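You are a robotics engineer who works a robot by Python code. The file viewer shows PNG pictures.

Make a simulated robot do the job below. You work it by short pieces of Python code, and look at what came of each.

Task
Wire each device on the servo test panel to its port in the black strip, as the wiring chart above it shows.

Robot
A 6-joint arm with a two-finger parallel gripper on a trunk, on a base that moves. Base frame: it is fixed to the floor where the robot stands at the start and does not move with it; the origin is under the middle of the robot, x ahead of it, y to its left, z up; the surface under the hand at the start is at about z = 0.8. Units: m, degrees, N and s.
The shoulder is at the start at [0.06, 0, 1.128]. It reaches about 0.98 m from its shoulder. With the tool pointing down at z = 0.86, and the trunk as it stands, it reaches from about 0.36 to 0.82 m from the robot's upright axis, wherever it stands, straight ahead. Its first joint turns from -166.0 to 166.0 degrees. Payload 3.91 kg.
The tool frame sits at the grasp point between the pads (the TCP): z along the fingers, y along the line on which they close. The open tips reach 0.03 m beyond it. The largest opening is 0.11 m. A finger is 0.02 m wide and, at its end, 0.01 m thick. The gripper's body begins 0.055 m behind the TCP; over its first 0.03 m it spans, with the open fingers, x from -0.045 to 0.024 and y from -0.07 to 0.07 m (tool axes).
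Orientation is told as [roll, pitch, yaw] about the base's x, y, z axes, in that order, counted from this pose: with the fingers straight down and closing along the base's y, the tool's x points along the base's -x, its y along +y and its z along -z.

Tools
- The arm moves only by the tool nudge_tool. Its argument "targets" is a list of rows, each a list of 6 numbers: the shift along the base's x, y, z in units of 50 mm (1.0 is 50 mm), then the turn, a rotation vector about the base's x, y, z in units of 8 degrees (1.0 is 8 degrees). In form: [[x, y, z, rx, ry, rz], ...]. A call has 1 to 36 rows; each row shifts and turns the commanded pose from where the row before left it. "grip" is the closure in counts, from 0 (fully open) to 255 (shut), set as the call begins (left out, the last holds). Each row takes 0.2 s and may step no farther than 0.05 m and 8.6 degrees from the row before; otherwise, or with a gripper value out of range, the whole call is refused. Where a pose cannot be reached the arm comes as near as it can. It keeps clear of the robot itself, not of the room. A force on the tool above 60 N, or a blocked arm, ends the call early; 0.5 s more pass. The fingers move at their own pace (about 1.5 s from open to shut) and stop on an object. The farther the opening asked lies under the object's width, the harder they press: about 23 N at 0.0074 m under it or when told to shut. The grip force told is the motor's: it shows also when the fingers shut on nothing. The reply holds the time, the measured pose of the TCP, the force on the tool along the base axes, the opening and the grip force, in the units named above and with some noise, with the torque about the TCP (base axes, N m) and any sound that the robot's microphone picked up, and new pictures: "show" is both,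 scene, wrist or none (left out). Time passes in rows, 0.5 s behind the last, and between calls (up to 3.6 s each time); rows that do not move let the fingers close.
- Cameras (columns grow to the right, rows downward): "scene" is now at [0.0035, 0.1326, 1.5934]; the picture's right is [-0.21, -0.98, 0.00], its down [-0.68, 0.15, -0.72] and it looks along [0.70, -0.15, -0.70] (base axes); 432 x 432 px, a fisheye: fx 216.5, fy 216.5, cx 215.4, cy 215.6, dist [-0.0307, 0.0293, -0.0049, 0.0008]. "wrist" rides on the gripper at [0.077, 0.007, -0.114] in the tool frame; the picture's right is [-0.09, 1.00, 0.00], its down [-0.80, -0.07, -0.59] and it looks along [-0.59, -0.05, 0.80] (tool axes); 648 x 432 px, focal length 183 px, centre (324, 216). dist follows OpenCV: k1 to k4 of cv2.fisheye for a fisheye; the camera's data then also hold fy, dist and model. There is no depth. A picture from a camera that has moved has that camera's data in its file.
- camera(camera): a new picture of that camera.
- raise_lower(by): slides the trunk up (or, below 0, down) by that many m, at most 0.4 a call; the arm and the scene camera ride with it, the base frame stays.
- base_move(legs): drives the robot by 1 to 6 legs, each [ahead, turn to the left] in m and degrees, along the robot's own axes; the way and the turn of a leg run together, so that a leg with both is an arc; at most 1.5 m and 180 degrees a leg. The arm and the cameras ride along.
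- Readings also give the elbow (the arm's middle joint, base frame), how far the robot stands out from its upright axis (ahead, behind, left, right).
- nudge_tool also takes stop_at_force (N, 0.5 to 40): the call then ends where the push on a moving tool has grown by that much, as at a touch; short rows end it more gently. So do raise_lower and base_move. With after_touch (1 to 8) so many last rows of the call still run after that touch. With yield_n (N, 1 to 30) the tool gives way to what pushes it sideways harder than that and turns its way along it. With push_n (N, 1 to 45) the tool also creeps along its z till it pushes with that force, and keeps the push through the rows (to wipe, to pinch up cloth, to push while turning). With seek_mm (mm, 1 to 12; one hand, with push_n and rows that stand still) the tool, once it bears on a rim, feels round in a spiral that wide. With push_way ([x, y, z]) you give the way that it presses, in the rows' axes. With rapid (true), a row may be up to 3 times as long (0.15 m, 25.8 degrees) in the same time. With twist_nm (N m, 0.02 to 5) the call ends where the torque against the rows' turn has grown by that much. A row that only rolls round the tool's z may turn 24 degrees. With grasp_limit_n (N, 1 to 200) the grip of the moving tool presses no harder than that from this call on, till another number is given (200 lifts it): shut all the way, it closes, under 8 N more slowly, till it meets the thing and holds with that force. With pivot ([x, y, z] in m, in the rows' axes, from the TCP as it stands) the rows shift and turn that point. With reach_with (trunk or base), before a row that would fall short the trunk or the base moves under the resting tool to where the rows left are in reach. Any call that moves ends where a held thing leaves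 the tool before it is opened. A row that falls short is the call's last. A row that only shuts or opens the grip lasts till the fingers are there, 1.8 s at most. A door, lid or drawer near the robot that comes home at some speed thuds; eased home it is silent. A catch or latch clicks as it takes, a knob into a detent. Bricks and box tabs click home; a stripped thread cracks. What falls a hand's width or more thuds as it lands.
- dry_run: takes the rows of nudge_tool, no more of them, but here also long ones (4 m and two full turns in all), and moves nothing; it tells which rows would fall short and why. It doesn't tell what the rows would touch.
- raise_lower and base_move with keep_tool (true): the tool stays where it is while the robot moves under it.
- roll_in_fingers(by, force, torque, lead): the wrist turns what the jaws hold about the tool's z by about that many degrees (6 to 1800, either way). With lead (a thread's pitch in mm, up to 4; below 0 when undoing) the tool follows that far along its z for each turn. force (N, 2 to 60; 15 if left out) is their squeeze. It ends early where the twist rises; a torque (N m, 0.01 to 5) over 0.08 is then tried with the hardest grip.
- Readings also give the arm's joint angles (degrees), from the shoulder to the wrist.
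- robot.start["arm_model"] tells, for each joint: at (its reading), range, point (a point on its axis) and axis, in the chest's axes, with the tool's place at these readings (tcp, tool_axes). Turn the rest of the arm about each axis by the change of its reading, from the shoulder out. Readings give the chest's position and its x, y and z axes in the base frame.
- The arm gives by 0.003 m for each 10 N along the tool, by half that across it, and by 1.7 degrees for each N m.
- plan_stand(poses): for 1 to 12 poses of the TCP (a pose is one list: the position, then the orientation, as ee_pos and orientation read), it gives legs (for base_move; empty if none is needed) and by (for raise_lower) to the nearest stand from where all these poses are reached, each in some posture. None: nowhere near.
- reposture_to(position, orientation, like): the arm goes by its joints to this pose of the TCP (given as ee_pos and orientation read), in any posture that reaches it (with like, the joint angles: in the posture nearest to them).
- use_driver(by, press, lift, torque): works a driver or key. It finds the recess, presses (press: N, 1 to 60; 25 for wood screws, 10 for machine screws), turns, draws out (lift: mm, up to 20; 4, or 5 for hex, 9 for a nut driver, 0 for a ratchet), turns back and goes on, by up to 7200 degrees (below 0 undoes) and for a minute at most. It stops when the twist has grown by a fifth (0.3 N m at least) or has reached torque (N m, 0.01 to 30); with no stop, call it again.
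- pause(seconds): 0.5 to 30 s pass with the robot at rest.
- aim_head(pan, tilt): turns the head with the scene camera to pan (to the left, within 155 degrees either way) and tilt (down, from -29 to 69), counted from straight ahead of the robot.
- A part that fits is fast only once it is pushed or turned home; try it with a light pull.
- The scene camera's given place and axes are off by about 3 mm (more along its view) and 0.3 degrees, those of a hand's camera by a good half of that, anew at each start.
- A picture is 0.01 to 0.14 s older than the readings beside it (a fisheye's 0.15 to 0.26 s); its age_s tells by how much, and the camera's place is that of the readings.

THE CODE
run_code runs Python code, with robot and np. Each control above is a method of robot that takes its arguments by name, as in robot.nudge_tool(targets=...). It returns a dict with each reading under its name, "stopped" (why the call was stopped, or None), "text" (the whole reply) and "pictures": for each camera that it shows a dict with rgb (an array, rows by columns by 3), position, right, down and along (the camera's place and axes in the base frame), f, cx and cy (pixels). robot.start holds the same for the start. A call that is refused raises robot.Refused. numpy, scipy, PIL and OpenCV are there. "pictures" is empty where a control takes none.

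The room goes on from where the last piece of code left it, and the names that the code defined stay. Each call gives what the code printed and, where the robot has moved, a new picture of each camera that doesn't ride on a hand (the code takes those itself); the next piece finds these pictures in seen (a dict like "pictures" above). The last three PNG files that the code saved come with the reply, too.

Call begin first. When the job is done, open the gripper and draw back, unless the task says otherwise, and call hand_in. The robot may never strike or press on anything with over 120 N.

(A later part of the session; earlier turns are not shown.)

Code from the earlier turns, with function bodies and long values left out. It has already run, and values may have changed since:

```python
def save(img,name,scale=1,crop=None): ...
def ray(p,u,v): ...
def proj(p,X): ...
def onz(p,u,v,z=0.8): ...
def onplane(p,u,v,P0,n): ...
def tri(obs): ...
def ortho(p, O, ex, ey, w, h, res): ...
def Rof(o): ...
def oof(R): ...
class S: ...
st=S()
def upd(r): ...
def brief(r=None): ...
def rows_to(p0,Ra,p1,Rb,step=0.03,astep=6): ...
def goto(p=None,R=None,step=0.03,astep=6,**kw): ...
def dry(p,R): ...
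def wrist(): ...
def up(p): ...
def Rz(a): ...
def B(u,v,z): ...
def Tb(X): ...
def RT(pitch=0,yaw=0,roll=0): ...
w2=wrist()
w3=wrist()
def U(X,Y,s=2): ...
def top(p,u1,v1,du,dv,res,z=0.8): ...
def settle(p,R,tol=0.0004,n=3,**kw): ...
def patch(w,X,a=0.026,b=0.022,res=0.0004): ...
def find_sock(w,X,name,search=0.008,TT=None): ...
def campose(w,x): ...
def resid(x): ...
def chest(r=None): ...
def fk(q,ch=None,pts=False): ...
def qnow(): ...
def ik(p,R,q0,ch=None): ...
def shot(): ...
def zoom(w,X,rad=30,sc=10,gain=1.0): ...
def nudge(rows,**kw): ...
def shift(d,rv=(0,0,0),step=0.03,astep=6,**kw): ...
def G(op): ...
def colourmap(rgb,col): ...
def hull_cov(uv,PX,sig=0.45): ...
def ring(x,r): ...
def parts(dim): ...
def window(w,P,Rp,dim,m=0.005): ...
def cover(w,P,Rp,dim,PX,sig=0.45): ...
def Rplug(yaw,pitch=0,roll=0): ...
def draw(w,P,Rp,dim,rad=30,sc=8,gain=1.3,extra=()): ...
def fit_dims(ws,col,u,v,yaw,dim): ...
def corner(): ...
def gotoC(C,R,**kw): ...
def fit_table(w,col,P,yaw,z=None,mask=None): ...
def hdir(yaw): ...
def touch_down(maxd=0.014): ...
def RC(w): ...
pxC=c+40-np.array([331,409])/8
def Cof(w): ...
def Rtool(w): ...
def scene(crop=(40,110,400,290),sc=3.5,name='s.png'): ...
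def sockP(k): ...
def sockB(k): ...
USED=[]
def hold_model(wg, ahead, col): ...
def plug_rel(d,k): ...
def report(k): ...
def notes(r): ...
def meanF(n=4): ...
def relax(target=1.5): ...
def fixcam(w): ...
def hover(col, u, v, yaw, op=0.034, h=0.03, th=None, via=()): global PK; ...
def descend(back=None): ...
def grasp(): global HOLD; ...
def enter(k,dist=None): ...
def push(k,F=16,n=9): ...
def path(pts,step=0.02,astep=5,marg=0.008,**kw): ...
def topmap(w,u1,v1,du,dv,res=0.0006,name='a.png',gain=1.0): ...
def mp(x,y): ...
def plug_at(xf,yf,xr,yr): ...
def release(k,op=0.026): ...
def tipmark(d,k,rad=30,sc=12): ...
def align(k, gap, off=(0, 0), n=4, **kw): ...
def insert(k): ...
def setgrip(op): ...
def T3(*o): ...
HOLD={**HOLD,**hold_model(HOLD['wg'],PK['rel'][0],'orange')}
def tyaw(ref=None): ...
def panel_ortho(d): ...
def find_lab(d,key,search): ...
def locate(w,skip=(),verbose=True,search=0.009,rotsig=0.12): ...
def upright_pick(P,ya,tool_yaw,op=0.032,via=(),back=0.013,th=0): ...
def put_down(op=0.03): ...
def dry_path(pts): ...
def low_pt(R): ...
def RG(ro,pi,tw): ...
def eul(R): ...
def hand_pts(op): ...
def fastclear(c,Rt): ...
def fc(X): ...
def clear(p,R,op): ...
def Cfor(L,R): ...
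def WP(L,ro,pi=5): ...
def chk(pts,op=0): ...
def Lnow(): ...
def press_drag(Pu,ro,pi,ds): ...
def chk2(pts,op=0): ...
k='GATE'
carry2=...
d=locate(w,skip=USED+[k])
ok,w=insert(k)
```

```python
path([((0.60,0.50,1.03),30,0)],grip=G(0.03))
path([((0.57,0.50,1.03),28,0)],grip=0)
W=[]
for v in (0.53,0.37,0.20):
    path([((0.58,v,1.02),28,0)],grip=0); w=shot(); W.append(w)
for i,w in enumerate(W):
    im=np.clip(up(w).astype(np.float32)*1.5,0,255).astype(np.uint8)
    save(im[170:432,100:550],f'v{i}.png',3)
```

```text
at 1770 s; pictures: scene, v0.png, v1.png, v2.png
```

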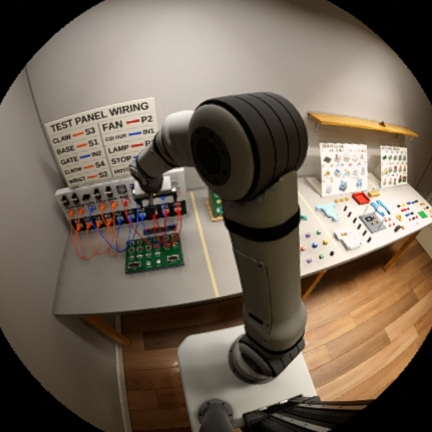

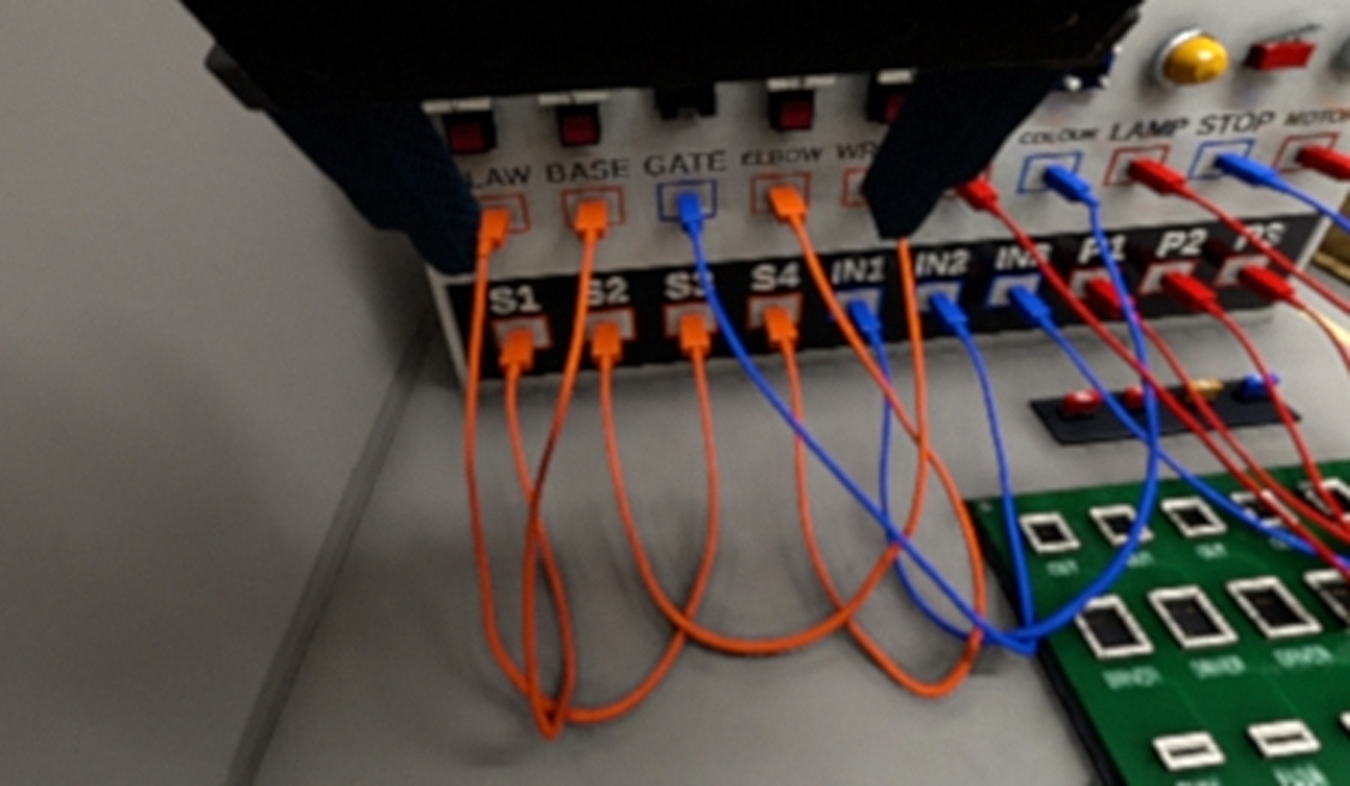

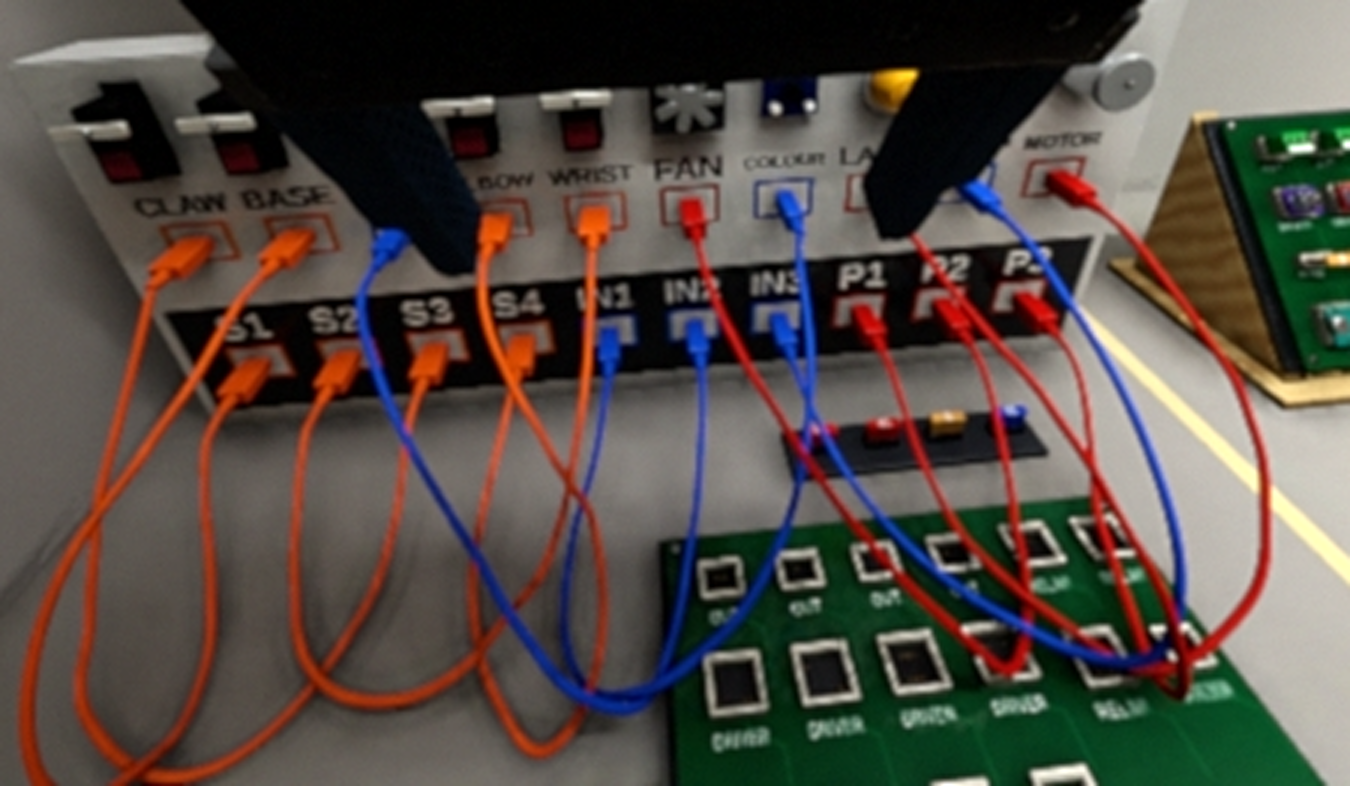

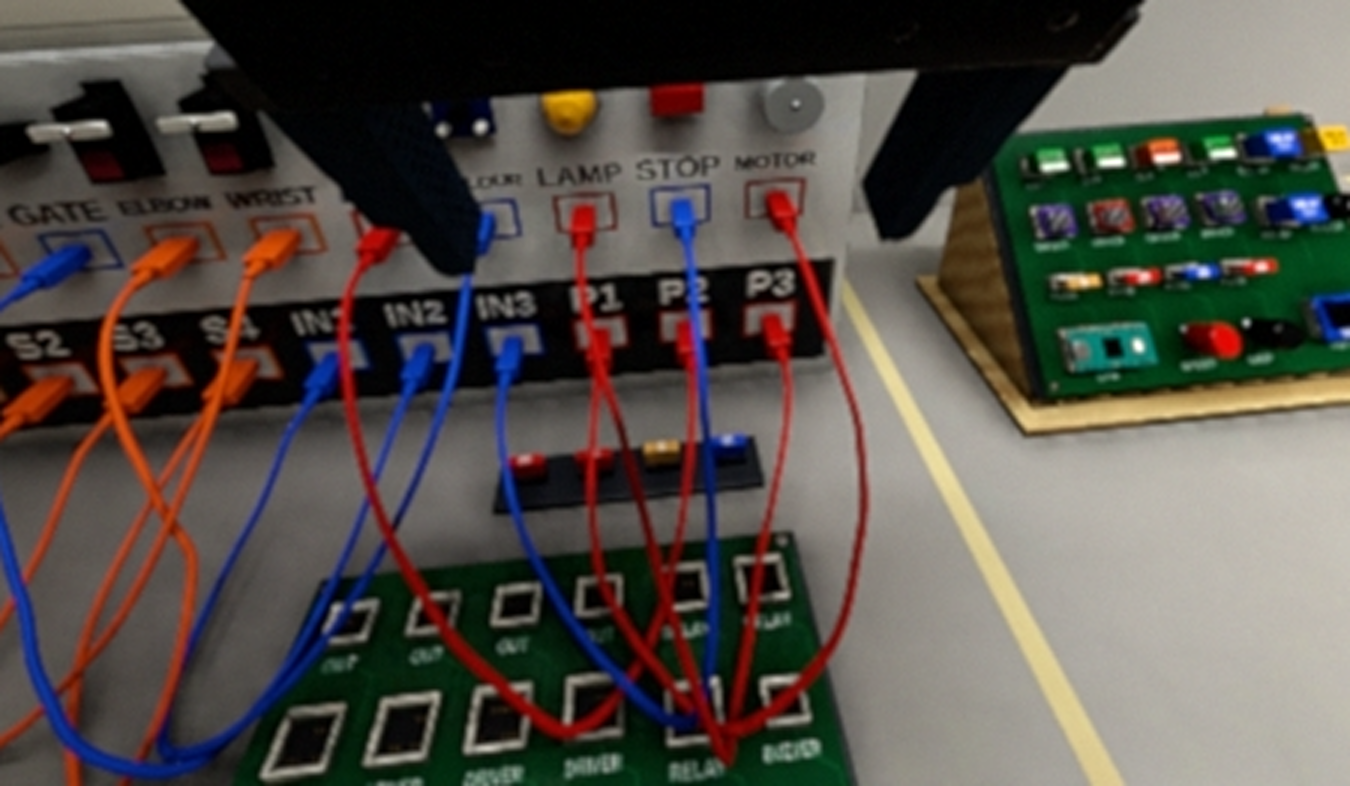

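```python
pts=[((0.58,0.12,1.06),15,30),((0.63,0.10,1.04),15,65),((0.655,0.12,1.0),25,75)]
chk2(pts,0.11)
path(pts[:2],grip=0); w1=shot()
path([((0.62,0.25,1.07),10,70)],grip=0); w2=shot()
path([((0.62,0.42,1.07),10,70)],grip=0); w3=shot()
for i,w in enumerate((w1,w2,w3)):
    im=np.clip(up(w).astype(np.float32)*1.6,0,255).astype(np.uint8)
    save(im[170:432,180:600],f'v{i}.png',3)
```

```text
[0.58 0.12 1.06] 15 30 {} [-12.  14. 100.   6.  51. -22.] min|q6| 33 lim False 0.0
[0.63 0.1  1.04] 15 65 {'panel': 0.018} [ -7.  24.  89.  15.  60. -66.] min|q6| 52 lim False 0.0
[0.655 0.12  1.   ] 25 75 {'panel': -0.034} [ -4.  30.  89.  29.  57. -87.] min|q6| 57 lim False 0.0
Traceback (most recent call last):
  File "code155", line 4, in <module>
    path([((0.62,0.25,1.07),10,70)],grip=0); w2=shot()
    ~~~~^^^^^^^^^^^^^^^^^^^^^^^^^^^^^^^^^^^
  File "code38", line 28, in path
    if bad: raise RuntimeError(f'too near {bad}')
            ^^^^^^^^^^^^^^^^^^^^^^^^^^^^^^^^^^^^^
RuntimeError: too near {'panel': np.float64(0.004)}
at 1774 s; pictures: scene
```

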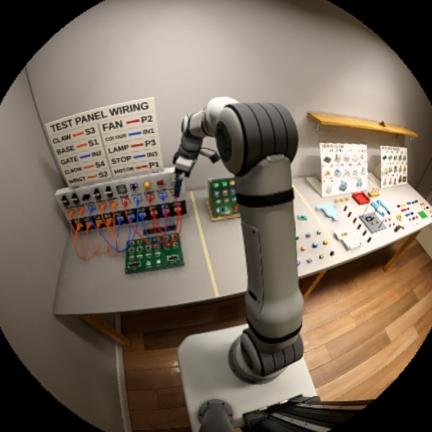

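```python
path([((0.59,0.12,1.08),10,70),((0.61,0.27,1.09),5,75)],grip=0); w2=shot()
path([((0.61,0.44,1.09),5,75)],grip=0); w3=shot()
for i,w in enumerate((w1,w2,w3)):
    im=np.clip(up(w).astype(np.float32)*1.6,0,255).astype(np.uint8)
    save(im[150:432,230:648],f'v{i}.png',3)
```

```text
at 1780 s; pictures: scene, v0.png, v1.png, v2.png
```

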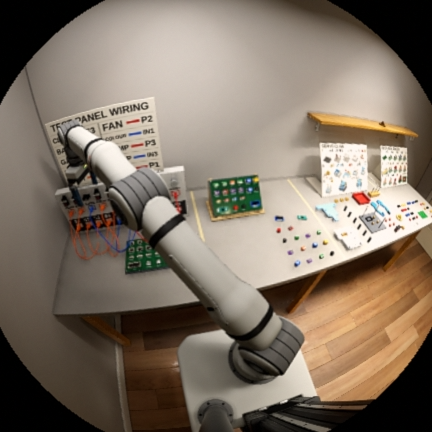

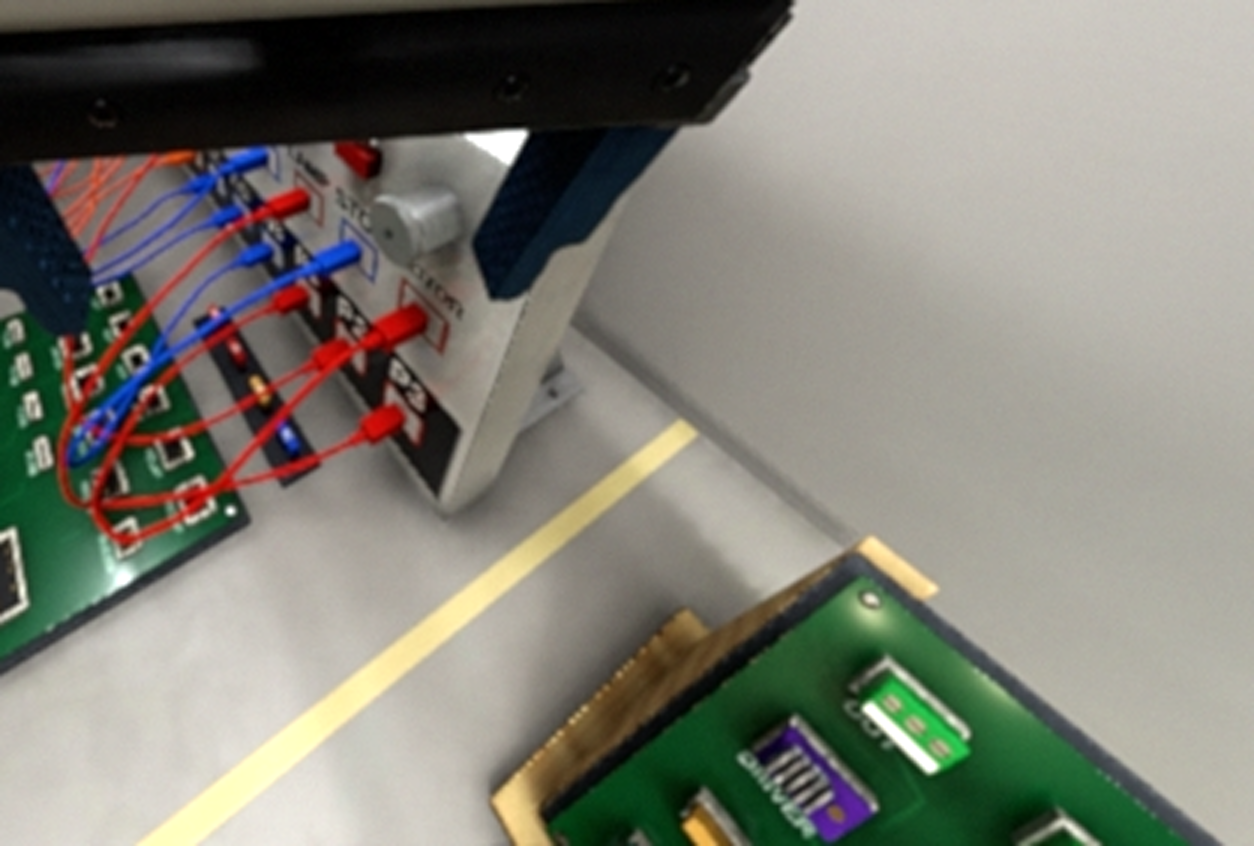

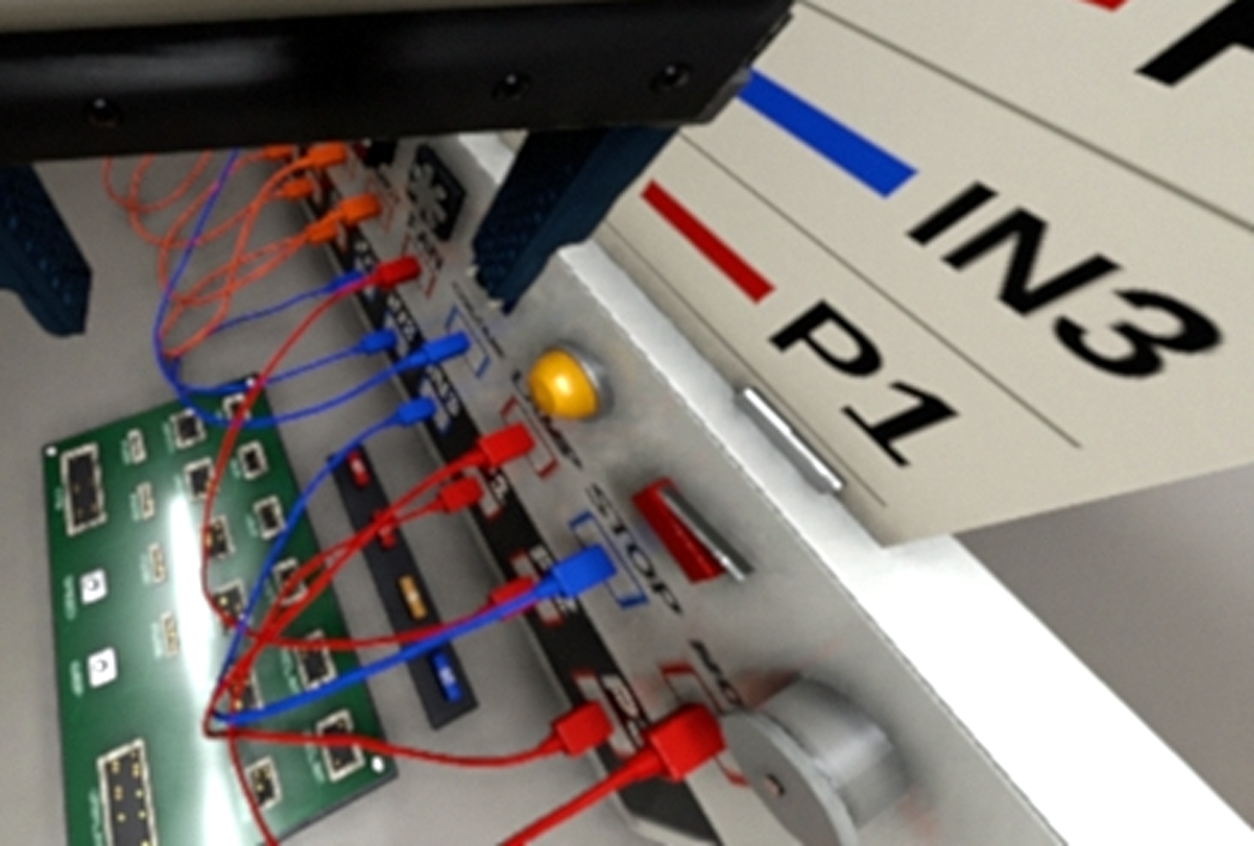

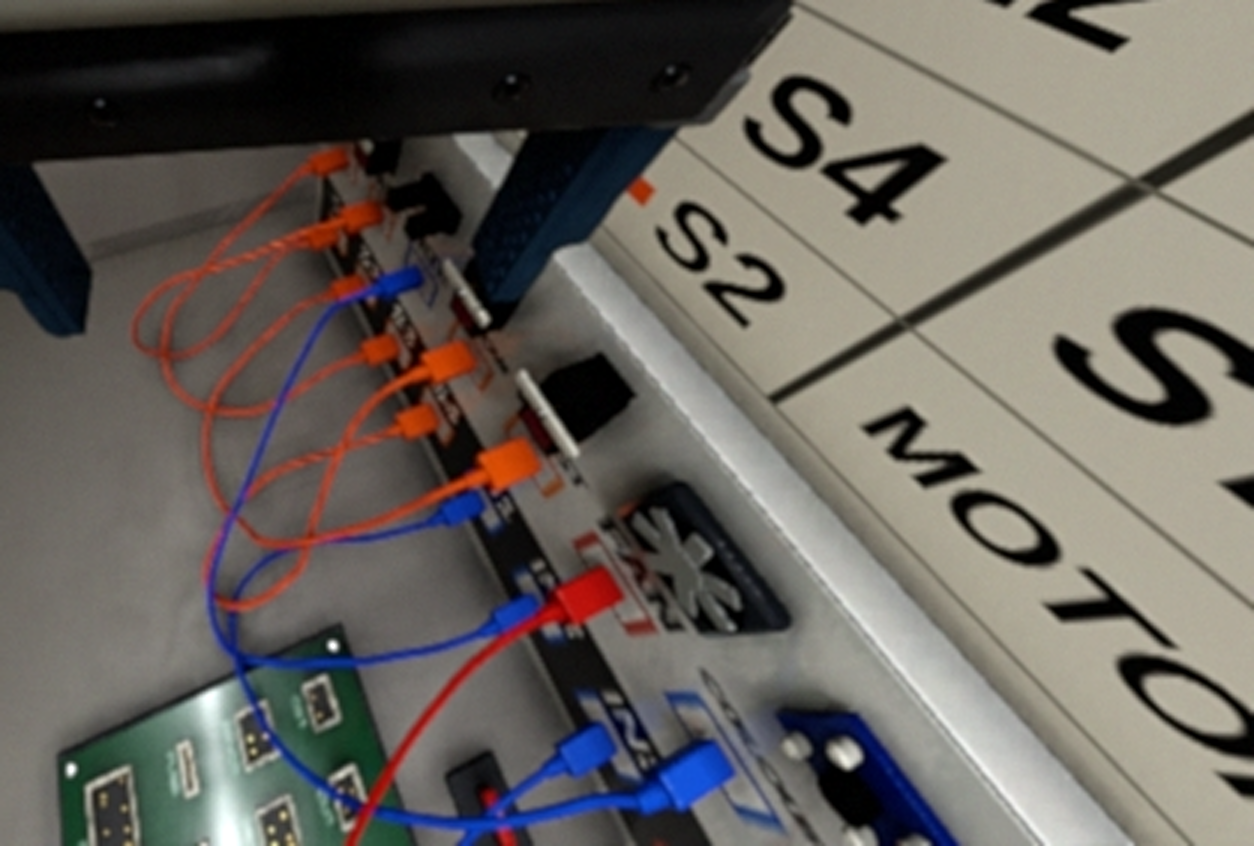

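```python
path([((0.52,0.35,1.12),5,40),((0.45,0.05,1.12),0,0),((0.40,-0.22,1.10),0,-20)],grip=0)
r=upd(robot.raise_lower(by=0.09)); brief()
w=shot(); save(up(w),'w.png',2)
s1=robot.camera(camera='scene')['pictures']['scene']; s0=robot.start['pictures']['scene']
save(np.hstack([s0['rgb'][100:340],s1['rgb'][100:340]]),'cmp.png',2)
```

```text
t 1789.8 pos [0.3421, -0.3162, 1.2207] ori [0.2, 0.0, -33.7] F [-0.3, 0.2, -0.3] T [0.0, 0.01, -0.01] open 0.1099 gf 0.0 stop None
at 1790 s; pictures: scene, w.png, cmp.png
```

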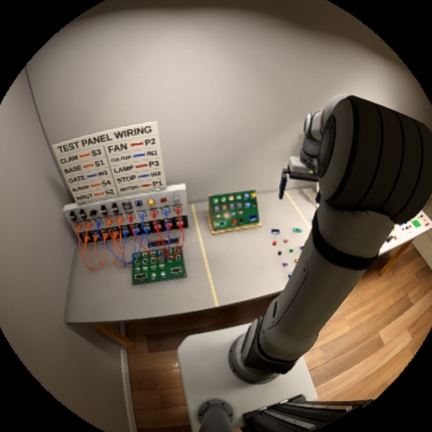

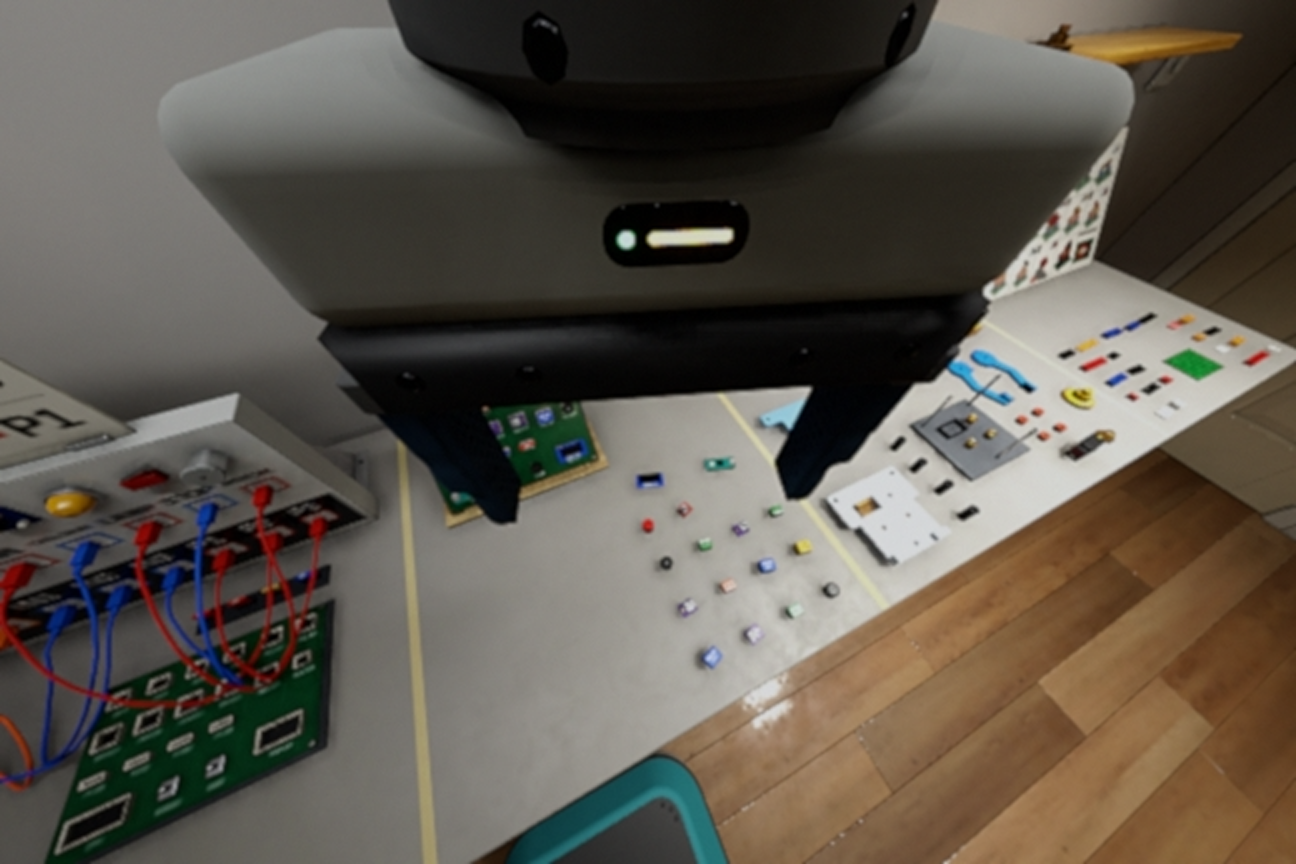

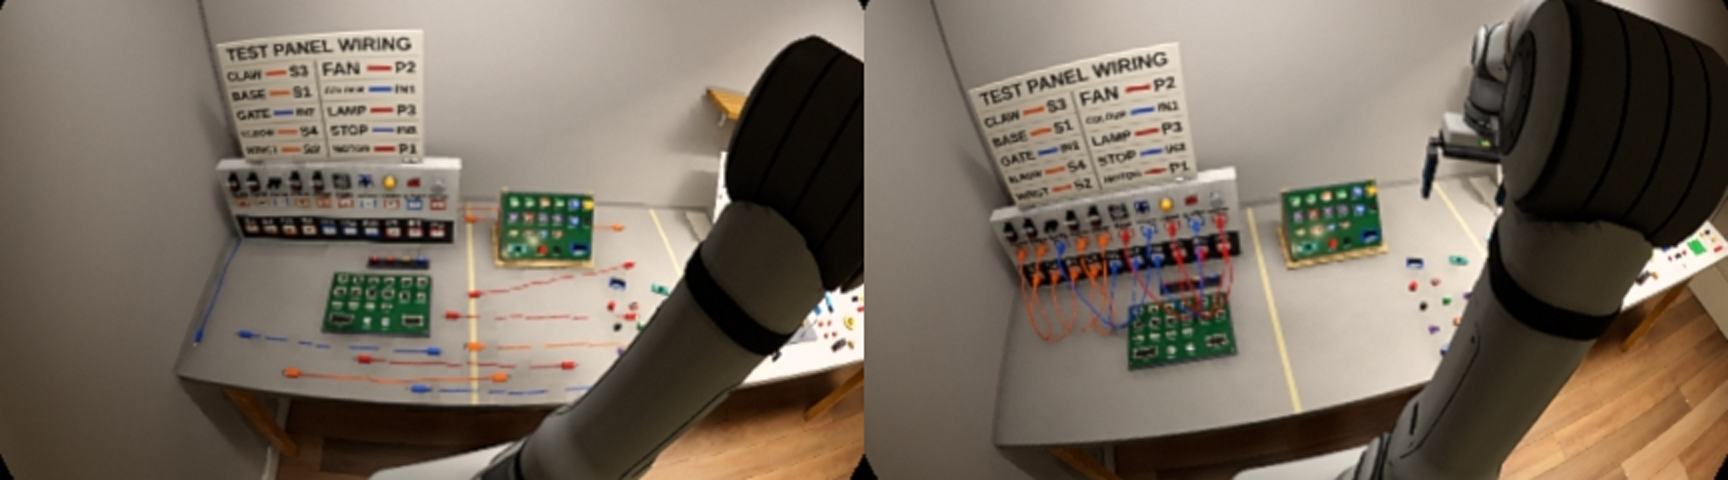

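Request:
hand_in()

```text
Handed in.
```

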